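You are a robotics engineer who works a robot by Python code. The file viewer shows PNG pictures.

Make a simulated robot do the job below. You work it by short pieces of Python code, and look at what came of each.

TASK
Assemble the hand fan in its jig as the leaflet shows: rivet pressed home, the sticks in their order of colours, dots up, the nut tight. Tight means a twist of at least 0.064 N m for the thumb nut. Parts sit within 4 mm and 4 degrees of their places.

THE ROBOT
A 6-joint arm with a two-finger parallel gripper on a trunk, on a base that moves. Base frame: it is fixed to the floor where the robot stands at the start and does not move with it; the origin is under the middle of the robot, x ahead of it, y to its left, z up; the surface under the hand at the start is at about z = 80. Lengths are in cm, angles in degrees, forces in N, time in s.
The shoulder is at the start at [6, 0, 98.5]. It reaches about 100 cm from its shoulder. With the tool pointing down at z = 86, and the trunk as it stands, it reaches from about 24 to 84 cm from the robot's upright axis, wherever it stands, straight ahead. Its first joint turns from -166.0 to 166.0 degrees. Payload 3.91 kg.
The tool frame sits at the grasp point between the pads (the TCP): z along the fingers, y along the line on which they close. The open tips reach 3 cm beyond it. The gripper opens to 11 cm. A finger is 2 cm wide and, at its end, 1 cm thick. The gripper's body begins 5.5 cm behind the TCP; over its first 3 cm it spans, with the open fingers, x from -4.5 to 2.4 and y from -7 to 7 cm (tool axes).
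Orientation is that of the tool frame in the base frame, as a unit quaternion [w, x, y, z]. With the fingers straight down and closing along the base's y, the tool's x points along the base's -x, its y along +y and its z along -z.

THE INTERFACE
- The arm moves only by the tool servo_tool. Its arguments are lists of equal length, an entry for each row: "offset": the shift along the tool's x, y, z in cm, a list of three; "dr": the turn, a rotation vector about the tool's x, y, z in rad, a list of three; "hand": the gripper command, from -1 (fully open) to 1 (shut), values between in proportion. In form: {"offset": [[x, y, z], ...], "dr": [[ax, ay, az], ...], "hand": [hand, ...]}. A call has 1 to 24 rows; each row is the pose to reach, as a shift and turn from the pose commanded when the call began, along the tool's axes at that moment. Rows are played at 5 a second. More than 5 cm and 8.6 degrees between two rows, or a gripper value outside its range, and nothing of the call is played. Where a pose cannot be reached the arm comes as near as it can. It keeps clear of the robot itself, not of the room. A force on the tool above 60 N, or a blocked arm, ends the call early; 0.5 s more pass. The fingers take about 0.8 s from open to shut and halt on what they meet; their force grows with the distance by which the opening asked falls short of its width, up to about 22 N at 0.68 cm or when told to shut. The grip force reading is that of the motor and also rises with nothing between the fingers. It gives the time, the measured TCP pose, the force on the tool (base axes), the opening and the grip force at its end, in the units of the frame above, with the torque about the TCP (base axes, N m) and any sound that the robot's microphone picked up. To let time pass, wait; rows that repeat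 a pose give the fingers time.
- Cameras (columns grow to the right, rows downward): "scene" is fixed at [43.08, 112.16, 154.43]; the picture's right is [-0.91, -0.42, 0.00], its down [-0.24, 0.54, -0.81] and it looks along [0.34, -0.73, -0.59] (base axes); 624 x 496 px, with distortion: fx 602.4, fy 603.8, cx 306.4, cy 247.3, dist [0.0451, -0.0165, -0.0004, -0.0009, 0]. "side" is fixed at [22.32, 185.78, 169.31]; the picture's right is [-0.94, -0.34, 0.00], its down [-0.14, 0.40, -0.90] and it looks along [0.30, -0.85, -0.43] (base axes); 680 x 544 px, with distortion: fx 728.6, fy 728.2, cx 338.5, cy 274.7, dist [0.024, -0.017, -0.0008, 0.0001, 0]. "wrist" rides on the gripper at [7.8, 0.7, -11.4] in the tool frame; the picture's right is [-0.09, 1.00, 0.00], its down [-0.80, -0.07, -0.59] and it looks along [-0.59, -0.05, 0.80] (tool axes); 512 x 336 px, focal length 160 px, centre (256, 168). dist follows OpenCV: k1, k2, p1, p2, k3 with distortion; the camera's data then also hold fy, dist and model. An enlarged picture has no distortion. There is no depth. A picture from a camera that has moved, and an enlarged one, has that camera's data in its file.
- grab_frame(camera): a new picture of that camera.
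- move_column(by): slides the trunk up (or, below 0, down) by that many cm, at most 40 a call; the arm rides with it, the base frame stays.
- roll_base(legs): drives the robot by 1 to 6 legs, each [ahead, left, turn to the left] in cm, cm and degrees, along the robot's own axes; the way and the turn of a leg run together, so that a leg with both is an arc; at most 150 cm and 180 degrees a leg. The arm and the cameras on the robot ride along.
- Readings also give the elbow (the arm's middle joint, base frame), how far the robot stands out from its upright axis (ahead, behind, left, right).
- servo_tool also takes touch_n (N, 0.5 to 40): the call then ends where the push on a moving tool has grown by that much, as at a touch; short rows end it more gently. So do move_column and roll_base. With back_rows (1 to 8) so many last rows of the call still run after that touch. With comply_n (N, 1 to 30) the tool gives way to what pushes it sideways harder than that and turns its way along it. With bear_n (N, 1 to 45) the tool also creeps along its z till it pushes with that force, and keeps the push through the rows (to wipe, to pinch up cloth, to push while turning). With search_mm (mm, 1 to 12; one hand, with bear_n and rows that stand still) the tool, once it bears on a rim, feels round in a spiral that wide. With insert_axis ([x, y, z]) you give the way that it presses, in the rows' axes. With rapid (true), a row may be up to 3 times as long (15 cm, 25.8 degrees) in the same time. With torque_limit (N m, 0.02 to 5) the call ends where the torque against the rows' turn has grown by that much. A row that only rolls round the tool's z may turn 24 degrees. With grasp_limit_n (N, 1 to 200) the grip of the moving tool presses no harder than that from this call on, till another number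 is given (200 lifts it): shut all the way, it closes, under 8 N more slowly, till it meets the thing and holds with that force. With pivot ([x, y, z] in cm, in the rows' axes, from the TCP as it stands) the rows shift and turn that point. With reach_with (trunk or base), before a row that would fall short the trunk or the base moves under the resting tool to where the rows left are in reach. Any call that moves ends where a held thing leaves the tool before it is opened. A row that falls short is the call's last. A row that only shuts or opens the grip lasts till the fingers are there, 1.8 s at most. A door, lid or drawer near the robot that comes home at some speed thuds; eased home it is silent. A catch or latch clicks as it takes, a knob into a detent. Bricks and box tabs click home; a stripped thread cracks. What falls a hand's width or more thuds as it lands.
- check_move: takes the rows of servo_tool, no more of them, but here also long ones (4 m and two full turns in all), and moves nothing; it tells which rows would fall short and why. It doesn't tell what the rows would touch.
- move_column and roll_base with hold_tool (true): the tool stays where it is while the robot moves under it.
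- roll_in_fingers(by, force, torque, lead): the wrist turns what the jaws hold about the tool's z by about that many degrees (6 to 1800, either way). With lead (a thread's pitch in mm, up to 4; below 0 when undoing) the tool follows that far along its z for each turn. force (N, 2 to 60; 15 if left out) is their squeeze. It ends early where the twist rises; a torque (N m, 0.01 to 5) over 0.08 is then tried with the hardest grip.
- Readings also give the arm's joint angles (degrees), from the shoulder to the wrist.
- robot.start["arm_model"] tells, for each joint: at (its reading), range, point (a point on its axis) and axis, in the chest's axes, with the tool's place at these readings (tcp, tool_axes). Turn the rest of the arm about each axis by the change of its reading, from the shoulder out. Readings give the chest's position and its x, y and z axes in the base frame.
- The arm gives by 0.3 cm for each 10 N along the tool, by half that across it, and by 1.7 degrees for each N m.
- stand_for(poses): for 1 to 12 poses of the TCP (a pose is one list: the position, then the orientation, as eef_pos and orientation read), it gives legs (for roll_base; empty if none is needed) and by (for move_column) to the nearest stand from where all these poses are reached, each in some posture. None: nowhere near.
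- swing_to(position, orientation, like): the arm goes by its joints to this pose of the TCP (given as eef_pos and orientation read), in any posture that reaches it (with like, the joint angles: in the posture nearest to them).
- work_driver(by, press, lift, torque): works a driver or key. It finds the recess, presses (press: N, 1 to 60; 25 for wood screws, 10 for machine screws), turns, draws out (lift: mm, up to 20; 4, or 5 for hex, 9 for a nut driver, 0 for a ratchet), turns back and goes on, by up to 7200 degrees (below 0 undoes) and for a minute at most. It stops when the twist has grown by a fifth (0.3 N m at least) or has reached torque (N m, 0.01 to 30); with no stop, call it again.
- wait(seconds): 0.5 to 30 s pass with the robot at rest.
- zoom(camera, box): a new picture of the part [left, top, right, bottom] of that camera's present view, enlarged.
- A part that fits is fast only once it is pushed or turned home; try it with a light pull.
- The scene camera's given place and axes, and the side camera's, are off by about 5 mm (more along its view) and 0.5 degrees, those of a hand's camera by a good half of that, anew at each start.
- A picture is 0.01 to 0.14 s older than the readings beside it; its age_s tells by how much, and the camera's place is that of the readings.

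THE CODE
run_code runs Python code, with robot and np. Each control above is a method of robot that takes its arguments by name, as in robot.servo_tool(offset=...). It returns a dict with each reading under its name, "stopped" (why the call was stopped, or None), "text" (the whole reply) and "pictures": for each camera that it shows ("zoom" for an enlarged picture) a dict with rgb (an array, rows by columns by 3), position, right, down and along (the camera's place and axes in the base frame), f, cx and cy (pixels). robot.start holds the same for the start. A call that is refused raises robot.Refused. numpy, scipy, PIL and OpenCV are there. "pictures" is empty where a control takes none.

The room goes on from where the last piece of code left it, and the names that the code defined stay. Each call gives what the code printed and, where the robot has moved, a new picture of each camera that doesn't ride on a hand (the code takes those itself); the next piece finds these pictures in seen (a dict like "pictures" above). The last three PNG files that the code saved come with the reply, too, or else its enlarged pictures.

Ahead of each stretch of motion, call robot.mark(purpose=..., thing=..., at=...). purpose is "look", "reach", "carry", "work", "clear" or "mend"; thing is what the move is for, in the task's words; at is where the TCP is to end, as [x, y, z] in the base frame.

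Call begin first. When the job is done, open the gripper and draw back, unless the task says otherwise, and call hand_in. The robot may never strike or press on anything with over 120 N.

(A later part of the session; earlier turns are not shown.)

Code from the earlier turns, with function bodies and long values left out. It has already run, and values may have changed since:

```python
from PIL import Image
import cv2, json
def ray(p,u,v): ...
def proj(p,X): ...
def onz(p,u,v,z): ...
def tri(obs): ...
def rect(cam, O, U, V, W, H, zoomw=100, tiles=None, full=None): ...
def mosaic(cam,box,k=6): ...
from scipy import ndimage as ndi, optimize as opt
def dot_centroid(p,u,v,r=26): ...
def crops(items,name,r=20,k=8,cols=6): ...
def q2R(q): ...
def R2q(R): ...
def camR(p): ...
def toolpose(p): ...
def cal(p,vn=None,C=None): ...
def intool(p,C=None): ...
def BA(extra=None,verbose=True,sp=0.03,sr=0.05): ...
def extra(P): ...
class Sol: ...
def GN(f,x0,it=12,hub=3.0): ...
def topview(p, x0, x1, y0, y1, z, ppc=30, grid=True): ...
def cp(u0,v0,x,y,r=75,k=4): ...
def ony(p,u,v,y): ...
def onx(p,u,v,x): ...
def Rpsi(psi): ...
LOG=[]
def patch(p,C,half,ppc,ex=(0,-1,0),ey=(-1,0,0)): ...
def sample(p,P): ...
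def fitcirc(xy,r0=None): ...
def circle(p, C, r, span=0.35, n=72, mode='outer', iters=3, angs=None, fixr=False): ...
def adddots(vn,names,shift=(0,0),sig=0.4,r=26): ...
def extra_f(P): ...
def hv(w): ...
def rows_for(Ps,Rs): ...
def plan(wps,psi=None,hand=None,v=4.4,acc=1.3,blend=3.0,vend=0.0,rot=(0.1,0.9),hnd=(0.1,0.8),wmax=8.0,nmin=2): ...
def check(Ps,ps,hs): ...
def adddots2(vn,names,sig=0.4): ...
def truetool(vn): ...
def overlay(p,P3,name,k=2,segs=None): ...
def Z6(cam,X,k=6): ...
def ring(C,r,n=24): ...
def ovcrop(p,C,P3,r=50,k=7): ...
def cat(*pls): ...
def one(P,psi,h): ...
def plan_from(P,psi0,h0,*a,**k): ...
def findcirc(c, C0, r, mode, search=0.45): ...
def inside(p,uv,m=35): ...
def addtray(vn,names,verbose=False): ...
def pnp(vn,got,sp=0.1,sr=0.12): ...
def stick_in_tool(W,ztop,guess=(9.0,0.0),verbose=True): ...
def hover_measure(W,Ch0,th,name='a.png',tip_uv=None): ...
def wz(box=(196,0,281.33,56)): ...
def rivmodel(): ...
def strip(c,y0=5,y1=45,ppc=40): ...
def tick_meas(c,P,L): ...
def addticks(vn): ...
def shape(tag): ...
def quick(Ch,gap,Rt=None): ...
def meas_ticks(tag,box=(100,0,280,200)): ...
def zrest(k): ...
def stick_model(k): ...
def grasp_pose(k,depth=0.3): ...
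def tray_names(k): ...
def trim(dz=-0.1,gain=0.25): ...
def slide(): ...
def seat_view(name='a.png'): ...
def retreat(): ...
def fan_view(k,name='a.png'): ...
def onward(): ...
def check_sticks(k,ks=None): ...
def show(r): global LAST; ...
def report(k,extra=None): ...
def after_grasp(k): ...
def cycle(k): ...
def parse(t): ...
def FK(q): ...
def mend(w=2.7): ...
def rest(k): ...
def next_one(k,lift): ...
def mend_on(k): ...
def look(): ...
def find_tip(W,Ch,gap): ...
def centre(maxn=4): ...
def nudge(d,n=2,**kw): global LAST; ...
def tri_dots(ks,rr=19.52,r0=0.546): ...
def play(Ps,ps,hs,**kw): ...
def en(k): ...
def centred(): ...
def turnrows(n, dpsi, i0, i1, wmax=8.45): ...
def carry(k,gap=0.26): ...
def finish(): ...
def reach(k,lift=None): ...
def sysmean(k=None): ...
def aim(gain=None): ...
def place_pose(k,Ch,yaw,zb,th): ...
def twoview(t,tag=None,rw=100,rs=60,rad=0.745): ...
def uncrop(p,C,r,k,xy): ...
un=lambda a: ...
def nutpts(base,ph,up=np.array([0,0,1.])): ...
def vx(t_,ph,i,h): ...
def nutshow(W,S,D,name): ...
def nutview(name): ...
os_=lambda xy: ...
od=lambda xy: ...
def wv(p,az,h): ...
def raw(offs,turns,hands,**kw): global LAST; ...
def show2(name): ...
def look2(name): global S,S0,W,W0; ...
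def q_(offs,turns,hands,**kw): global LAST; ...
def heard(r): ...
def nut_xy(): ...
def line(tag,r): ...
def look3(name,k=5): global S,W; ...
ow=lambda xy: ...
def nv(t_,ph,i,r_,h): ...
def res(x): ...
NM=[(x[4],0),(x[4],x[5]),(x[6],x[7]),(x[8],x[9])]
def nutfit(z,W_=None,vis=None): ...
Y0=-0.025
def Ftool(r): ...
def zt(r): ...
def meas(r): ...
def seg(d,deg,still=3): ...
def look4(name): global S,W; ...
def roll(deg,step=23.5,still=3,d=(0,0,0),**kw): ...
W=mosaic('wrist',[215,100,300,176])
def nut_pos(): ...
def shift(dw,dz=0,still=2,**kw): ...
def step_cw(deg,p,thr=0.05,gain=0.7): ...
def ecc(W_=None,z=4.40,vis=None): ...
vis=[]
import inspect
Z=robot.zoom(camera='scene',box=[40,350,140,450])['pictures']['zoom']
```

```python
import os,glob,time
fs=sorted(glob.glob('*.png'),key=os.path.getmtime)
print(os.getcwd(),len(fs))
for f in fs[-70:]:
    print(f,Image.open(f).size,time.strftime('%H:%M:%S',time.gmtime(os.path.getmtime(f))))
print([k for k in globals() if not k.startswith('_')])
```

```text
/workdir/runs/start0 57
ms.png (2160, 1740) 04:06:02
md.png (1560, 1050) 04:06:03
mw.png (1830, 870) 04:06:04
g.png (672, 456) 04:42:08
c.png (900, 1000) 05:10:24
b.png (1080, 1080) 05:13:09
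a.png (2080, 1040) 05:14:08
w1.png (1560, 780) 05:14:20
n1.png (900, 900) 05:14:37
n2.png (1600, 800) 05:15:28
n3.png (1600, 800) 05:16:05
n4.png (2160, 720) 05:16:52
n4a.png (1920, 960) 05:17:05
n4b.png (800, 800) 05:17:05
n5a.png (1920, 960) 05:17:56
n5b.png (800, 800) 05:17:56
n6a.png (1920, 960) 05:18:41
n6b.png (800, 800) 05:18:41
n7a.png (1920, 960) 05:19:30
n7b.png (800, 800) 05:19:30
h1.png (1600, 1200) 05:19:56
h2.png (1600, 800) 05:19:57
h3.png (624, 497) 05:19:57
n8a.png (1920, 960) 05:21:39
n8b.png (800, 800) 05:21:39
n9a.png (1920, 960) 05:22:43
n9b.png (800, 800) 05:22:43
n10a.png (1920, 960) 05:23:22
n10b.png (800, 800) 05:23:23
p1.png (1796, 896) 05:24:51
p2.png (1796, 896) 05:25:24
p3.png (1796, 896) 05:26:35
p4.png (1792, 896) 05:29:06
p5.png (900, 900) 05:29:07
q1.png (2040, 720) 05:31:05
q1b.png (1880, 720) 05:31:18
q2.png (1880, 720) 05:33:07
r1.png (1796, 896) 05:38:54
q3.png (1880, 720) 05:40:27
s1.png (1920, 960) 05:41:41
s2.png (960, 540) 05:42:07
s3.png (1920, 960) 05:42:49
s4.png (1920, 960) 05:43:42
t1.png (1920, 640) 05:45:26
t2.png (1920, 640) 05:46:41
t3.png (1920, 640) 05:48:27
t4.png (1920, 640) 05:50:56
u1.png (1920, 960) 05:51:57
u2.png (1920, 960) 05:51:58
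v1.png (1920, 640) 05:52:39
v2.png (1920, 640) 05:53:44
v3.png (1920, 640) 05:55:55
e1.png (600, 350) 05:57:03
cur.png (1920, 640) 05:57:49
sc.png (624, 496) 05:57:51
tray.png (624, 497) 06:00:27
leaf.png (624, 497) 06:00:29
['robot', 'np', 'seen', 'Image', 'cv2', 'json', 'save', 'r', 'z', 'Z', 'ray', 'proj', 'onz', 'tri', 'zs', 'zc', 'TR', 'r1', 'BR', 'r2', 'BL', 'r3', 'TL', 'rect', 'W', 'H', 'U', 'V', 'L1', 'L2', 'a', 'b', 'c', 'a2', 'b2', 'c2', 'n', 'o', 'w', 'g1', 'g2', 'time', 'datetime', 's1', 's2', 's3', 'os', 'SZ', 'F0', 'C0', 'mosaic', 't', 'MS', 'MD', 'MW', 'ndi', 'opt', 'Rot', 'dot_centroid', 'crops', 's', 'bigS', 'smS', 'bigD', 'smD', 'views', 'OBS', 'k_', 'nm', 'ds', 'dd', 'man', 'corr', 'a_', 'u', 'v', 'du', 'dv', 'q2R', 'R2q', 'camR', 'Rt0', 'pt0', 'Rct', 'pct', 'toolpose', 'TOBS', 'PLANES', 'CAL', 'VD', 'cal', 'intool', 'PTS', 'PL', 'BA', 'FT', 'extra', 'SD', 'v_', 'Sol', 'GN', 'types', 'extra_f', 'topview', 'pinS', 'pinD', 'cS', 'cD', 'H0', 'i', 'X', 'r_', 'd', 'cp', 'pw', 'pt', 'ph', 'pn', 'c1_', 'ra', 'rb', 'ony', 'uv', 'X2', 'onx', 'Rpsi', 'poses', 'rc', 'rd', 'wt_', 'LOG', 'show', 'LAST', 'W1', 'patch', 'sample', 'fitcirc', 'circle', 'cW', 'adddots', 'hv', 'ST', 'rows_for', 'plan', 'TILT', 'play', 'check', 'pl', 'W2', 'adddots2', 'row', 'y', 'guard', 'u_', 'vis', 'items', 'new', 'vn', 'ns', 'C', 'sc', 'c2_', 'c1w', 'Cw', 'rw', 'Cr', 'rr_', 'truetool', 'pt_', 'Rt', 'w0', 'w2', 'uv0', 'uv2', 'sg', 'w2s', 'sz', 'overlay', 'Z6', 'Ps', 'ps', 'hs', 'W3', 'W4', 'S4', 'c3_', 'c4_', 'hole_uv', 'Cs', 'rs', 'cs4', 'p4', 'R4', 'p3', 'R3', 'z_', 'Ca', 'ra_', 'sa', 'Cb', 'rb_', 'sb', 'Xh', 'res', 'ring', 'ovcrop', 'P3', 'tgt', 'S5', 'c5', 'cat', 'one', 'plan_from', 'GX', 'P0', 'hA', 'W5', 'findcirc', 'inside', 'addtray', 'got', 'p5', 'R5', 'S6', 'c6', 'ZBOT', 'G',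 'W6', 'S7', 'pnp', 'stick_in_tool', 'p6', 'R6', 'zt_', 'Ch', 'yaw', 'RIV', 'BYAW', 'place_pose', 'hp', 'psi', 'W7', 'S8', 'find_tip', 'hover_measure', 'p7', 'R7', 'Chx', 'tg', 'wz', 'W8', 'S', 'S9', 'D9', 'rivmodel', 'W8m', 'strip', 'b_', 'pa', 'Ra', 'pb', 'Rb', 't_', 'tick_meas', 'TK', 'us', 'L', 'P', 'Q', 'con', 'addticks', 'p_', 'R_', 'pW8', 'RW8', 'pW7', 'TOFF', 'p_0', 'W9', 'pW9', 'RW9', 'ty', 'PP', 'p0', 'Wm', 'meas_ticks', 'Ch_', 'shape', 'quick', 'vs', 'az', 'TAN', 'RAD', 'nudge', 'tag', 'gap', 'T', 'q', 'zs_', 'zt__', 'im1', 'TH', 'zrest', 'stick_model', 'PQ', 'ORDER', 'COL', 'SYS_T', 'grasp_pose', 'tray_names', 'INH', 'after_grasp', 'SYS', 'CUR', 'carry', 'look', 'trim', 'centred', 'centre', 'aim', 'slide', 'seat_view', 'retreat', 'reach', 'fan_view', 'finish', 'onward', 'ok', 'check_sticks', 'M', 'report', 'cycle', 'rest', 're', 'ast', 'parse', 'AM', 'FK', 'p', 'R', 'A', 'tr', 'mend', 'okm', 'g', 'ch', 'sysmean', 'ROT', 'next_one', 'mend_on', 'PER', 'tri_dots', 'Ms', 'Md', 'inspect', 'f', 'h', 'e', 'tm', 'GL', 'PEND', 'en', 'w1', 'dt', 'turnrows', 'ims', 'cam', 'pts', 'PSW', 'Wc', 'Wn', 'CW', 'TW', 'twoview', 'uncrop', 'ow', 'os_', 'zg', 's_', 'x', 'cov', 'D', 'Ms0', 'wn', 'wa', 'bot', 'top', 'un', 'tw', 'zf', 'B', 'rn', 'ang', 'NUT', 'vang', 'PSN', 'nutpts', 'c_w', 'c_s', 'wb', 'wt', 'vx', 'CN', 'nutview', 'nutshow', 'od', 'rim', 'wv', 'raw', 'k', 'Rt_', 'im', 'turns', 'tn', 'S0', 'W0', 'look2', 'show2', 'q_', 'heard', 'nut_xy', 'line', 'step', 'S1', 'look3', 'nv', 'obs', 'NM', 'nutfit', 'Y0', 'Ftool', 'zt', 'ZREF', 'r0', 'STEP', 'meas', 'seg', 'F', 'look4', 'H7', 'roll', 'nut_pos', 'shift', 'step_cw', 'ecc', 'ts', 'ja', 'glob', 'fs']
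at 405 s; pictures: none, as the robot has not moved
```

View /workdir/runs/start0/n6a.png

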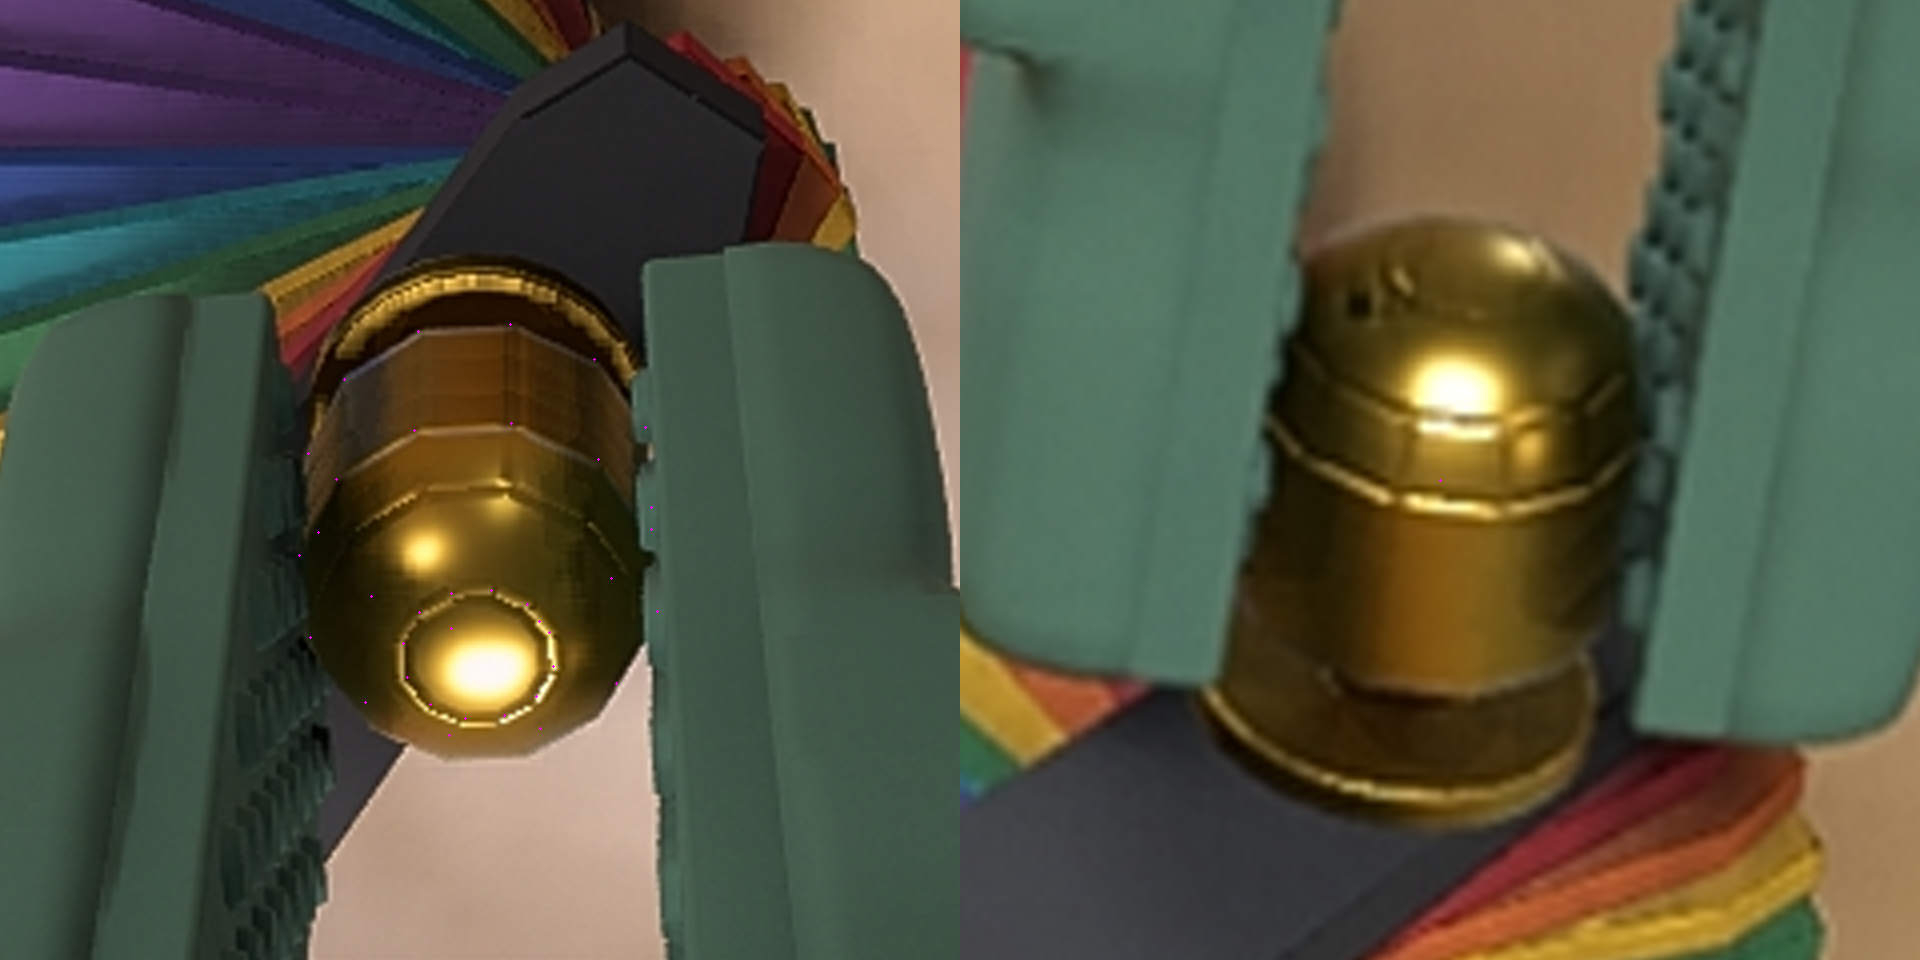

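View /workdir/runs/start0/n8a.png

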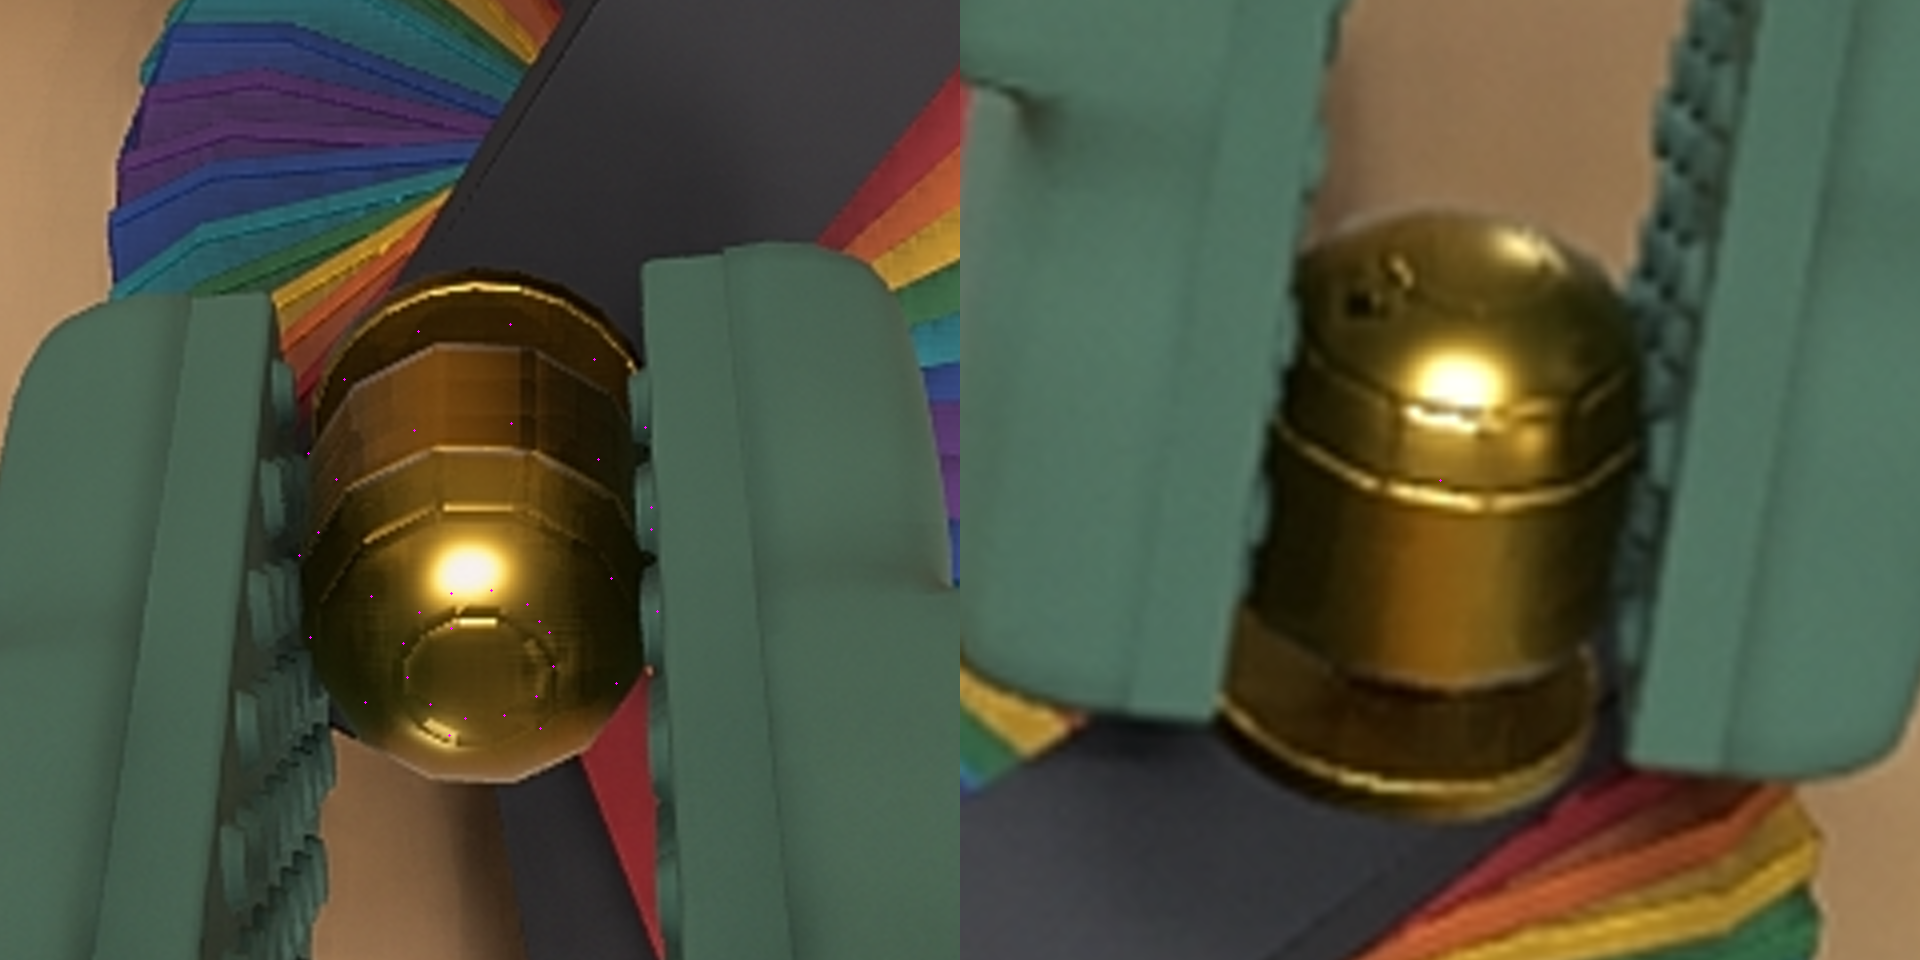

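View /workdir/runs/start0/n10a.png

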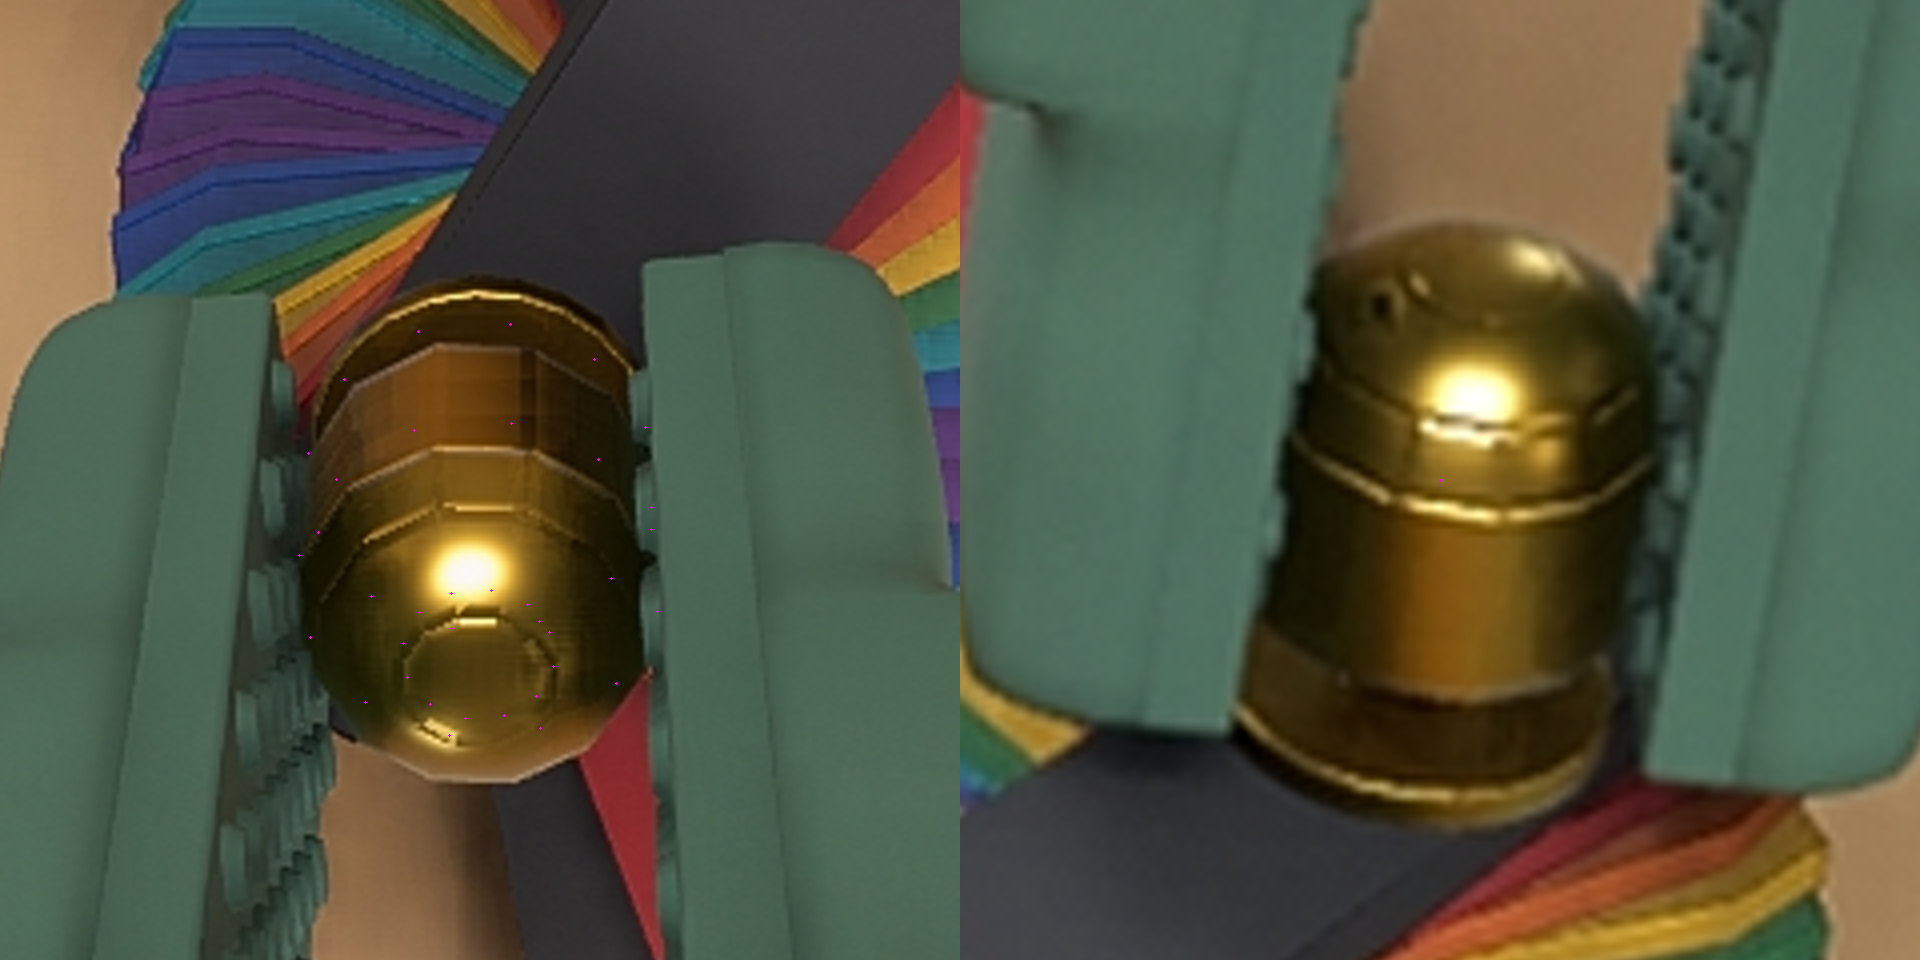

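View /workdir/runs/start0/p1.png

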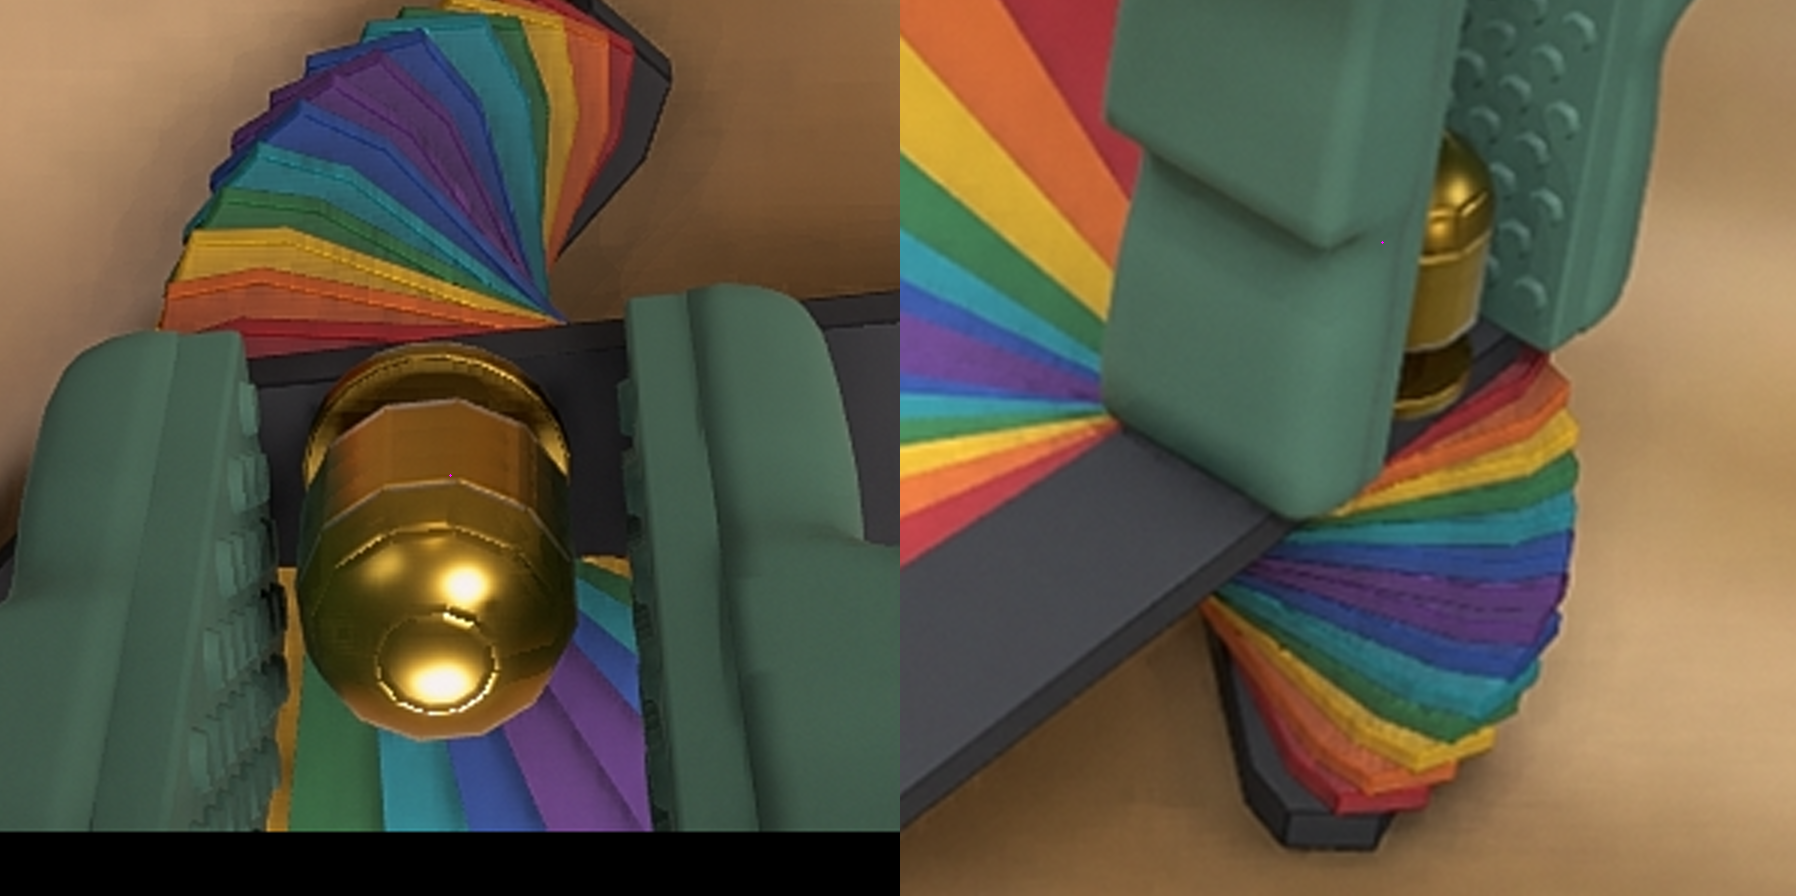

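View /workdir/runs/start0/p2.png

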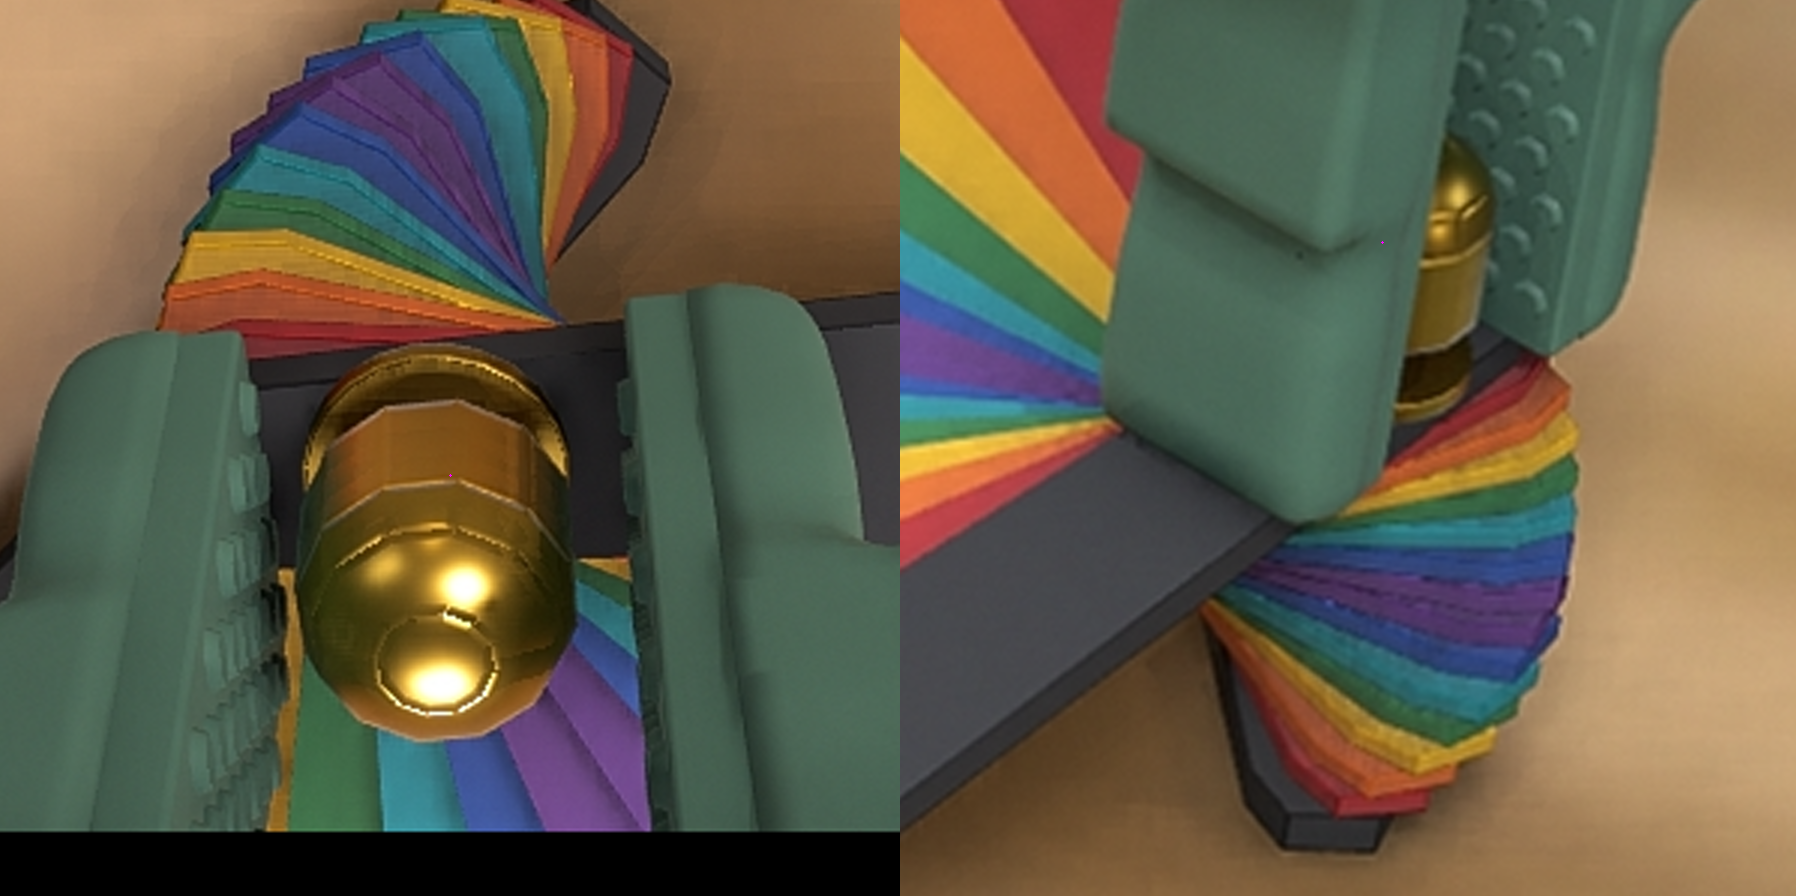

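View /workdir/runs/start0/p3.png

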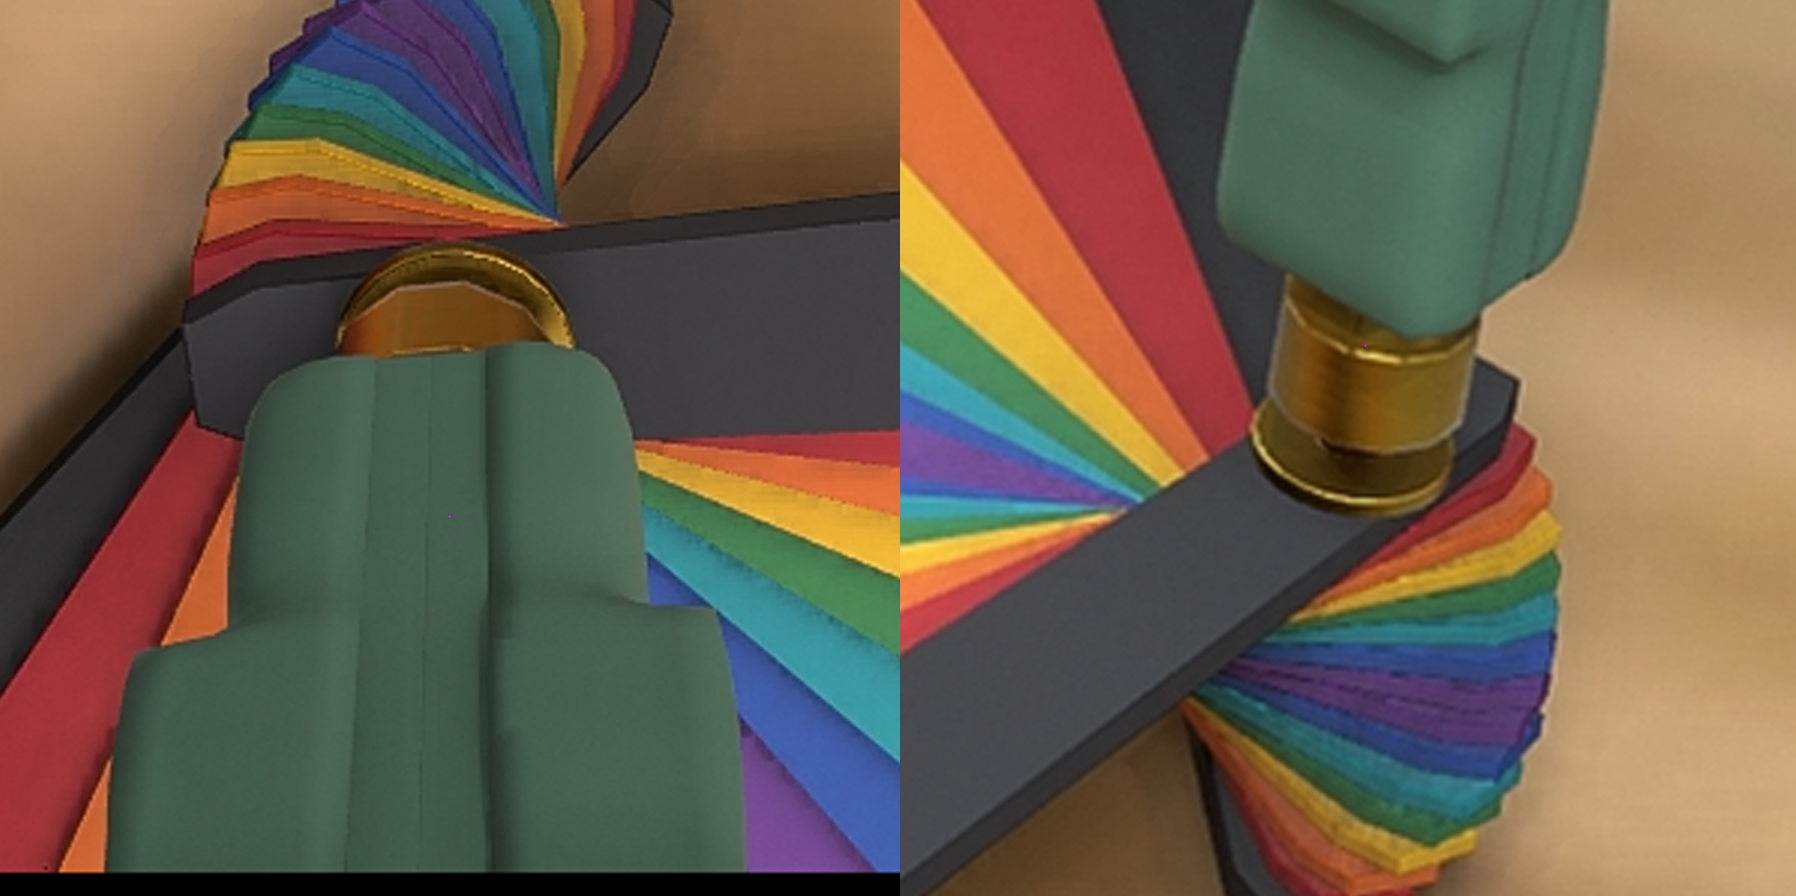

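View /workdir/runs/start0/p4.png

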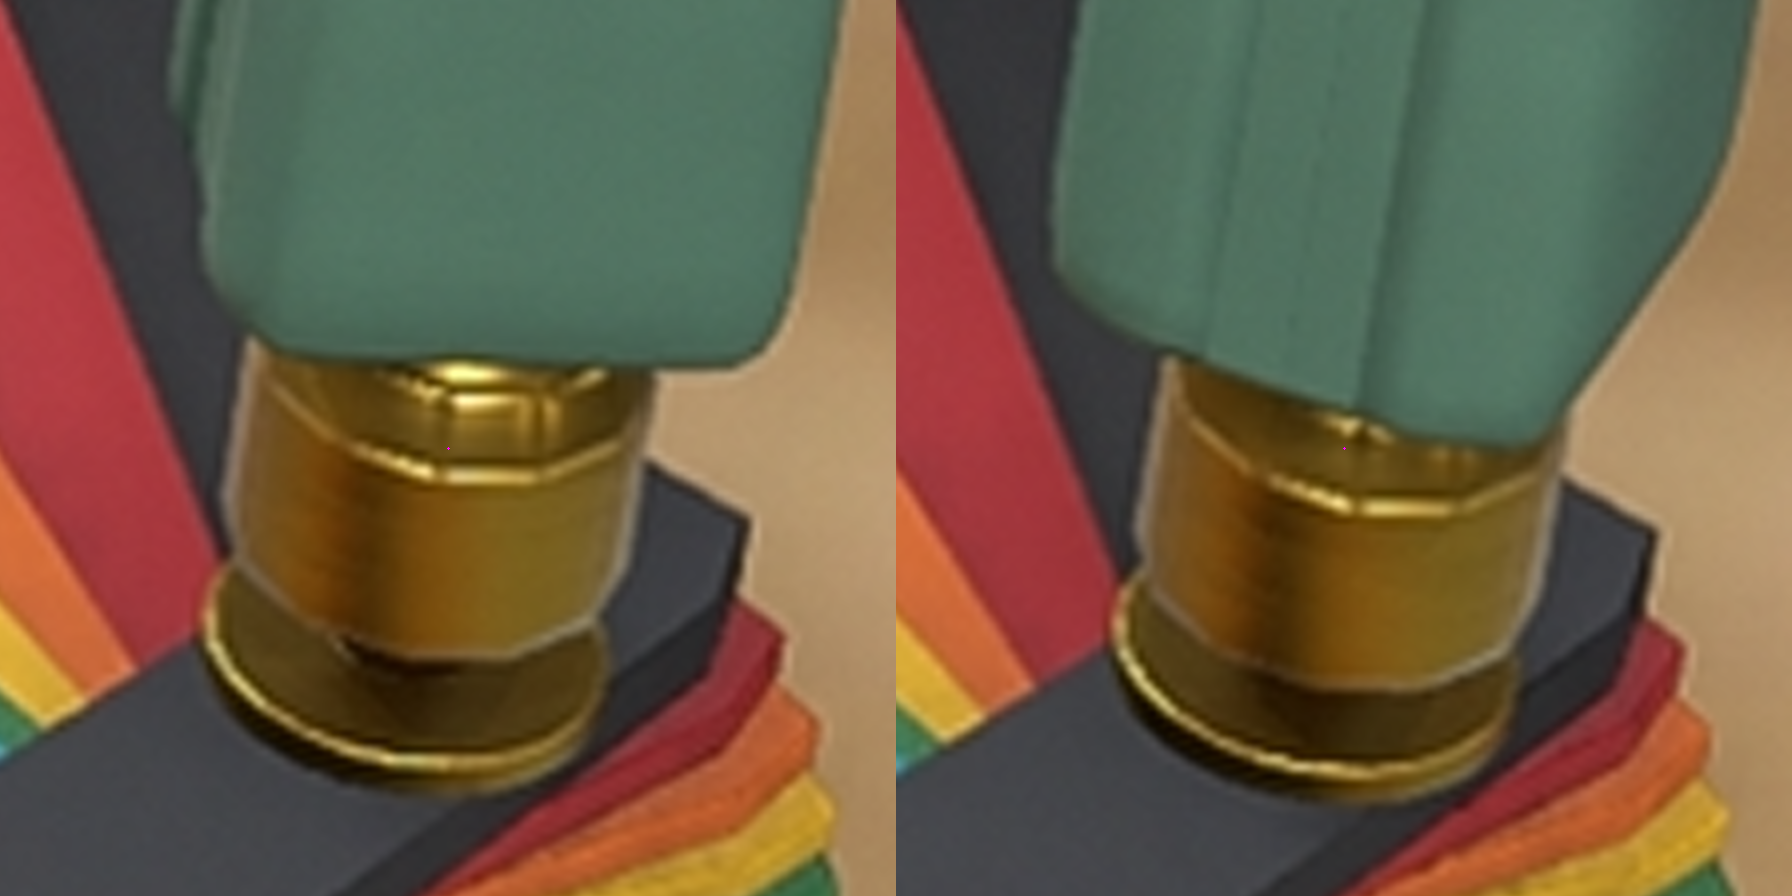

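```python
robot.mark(purpose='mend',thing='rivet (let it stand upright under the thumb nut)',at=[57.23,26.23,90.35])
r=roll(0,still=2,d=(0,0,-1.12))
vis=[]; print('nut',nut_pos().round(3),'ecc',ecc(z=4.62,vis=vis).round(3)); look4('w1'); Image.fromarray(vis[0]).save('e1.png')
```

```text
t 406.1 d [ 0.    0.   -1.12] turn 0 j6 153.4 F [ 0.03 -0.14  0.11] tool [-0.14  0.02 -0.11] T [0.02, 0.03, 0.0] open 0.0 [ 23.97  26.15 -21.67] [] 
Traceback (most recent call last):
  File "code161", line 3, in <module>
    vis=[]; print('nut',nut_pos().round(3),'ecc',ecc(z=4.62,vis=vis).round(3)); look4('w1'); Image.fromarray(vis[0]).save('e1.png')
                        ~~~~~~~^^
  File "code154", line 3, in nut_pos
    S=cal(Z6('scene',RIV+[0,0,-1])); im=ovcrop(S,RIV,[RIV+[0,0,9]],r=45,k=8).astype(np.float32); xs=[]
          ~~^^^^^^^^^^^^^^^^^^^^^^
  File "code26", line 11, in Z6
    z=Z(cam,[x0,y0,x0+zw,y0+zh]); z['cam']=cam; z['cx']-=0.5; z['cy']-=0.5; return z
TypeError: 'dict' object is not callable
at 406 s; pictures: scene, side
```

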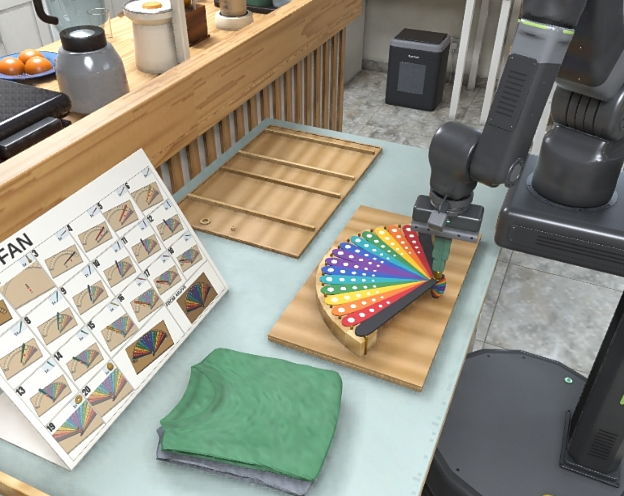

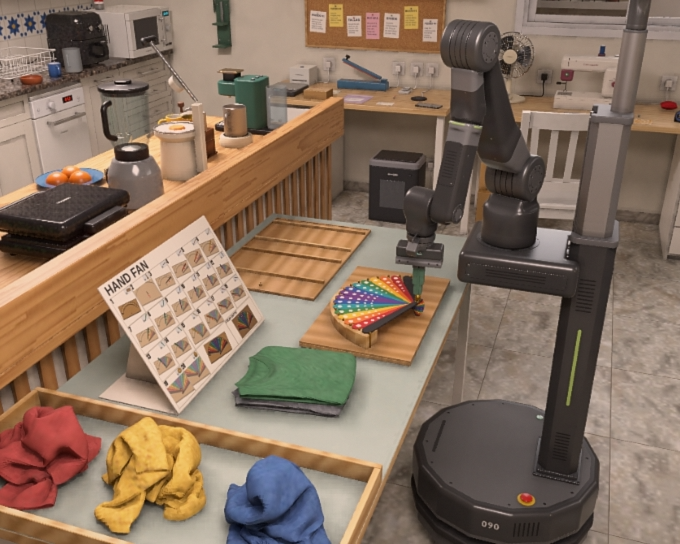

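```python
import linecache
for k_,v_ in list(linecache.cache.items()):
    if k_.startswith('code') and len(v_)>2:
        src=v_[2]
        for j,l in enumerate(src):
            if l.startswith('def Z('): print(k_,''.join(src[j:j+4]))
def Z(cam,box): return robot.zoom(camera=cam,box=[float(b) for b in box])['pictures']['zoom']
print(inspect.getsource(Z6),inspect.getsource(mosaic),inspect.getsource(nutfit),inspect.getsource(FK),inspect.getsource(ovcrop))
```

```text
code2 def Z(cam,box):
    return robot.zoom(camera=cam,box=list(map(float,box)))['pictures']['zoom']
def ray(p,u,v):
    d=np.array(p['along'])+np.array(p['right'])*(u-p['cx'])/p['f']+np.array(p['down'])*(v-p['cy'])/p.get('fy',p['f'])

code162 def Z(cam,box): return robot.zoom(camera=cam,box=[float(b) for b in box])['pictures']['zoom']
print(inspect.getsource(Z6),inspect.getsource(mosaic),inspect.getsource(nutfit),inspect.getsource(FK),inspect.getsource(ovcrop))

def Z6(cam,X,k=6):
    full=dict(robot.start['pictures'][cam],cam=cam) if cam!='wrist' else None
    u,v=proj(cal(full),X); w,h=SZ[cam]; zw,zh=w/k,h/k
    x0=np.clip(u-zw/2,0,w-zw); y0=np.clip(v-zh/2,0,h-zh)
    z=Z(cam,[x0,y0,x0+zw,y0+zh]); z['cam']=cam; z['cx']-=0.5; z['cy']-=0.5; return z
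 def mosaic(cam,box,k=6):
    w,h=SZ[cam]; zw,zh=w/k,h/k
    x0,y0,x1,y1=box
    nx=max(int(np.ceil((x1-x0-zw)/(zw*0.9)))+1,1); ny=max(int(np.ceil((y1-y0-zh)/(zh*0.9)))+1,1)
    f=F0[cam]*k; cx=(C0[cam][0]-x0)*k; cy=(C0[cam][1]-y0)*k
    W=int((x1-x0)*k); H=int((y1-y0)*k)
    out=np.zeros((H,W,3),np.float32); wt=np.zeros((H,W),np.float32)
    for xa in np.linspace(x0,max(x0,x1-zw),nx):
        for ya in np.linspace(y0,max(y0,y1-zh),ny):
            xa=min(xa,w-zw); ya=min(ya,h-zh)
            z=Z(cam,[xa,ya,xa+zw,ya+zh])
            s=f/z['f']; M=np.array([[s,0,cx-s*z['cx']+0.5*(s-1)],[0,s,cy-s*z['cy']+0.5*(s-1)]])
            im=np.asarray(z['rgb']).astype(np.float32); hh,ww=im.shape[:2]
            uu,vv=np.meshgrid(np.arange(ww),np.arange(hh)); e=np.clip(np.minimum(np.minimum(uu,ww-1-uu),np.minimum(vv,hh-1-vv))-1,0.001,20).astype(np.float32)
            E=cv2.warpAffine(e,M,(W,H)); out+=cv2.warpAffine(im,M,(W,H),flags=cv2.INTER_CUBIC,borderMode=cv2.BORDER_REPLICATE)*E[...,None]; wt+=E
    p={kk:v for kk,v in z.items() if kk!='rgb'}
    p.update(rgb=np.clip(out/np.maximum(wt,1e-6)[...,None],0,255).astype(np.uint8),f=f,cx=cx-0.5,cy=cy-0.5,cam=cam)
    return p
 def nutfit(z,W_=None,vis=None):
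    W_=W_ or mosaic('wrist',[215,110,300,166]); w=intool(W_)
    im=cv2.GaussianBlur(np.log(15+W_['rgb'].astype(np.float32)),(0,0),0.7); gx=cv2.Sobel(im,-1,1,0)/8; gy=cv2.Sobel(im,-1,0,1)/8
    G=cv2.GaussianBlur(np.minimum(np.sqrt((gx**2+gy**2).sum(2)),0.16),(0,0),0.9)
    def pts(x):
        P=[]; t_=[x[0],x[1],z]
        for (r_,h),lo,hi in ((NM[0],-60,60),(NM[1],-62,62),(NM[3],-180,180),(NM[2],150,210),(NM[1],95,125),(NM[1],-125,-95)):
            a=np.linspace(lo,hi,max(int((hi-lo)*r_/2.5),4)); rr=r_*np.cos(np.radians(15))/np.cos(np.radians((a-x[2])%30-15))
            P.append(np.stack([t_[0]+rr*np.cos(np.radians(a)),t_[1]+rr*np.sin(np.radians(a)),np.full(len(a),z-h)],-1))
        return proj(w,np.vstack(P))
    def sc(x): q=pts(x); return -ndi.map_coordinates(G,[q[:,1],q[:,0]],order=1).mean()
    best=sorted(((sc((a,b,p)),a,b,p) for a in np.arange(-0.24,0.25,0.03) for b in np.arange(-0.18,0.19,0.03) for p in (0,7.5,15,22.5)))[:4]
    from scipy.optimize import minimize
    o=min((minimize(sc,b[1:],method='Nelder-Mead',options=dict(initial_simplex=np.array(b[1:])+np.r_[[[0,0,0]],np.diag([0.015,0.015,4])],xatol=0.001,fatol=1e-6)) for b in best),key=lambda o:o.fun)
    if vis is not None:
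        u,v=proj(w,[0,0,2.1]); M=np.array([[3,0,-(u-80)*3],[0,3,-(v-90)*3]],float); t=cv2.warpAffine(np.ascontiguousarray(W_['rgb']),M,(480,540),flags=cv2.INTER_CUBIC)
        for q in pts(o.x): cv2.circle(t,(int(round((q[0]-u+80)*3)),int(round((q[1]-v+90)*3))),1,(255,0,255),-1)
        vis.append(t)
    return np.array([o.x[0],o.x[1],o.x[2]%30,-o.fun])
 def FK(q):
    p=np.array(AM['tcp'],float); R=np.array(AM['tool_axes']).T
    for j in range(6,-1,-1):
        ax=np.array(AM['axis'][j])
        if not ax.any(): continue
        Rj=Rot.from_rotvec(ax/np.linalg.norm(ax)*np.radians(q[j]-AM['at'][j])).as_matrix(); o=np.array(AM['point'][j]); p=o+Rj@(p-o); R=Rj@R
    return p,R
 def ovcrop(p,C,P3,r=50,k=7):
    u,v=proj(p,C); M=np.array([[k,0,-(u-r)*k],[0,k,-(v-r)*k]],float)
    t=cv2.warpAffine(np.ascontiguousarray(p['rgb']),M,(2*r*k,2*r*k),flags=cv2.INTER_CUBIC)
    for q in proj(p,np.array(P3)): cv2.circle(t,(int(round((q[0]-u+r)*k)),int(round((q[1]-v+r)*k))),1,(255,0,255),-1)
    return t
at 406 s; pictures: none, as the robot has not moved
```

```python
vis=[]; print('nut',nut_pos().round(3),'ecc',ecc(z=4.55,vis=vis).round(3)); look4('w1'); Image.fromarray(vis[0]).save('e1.png')
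```

```text
nut [ 0.    -0.036] ecc [ 0.024 -0.094 13.265  0.148]
at 406 s; pictures: w1.png, e1.png
```

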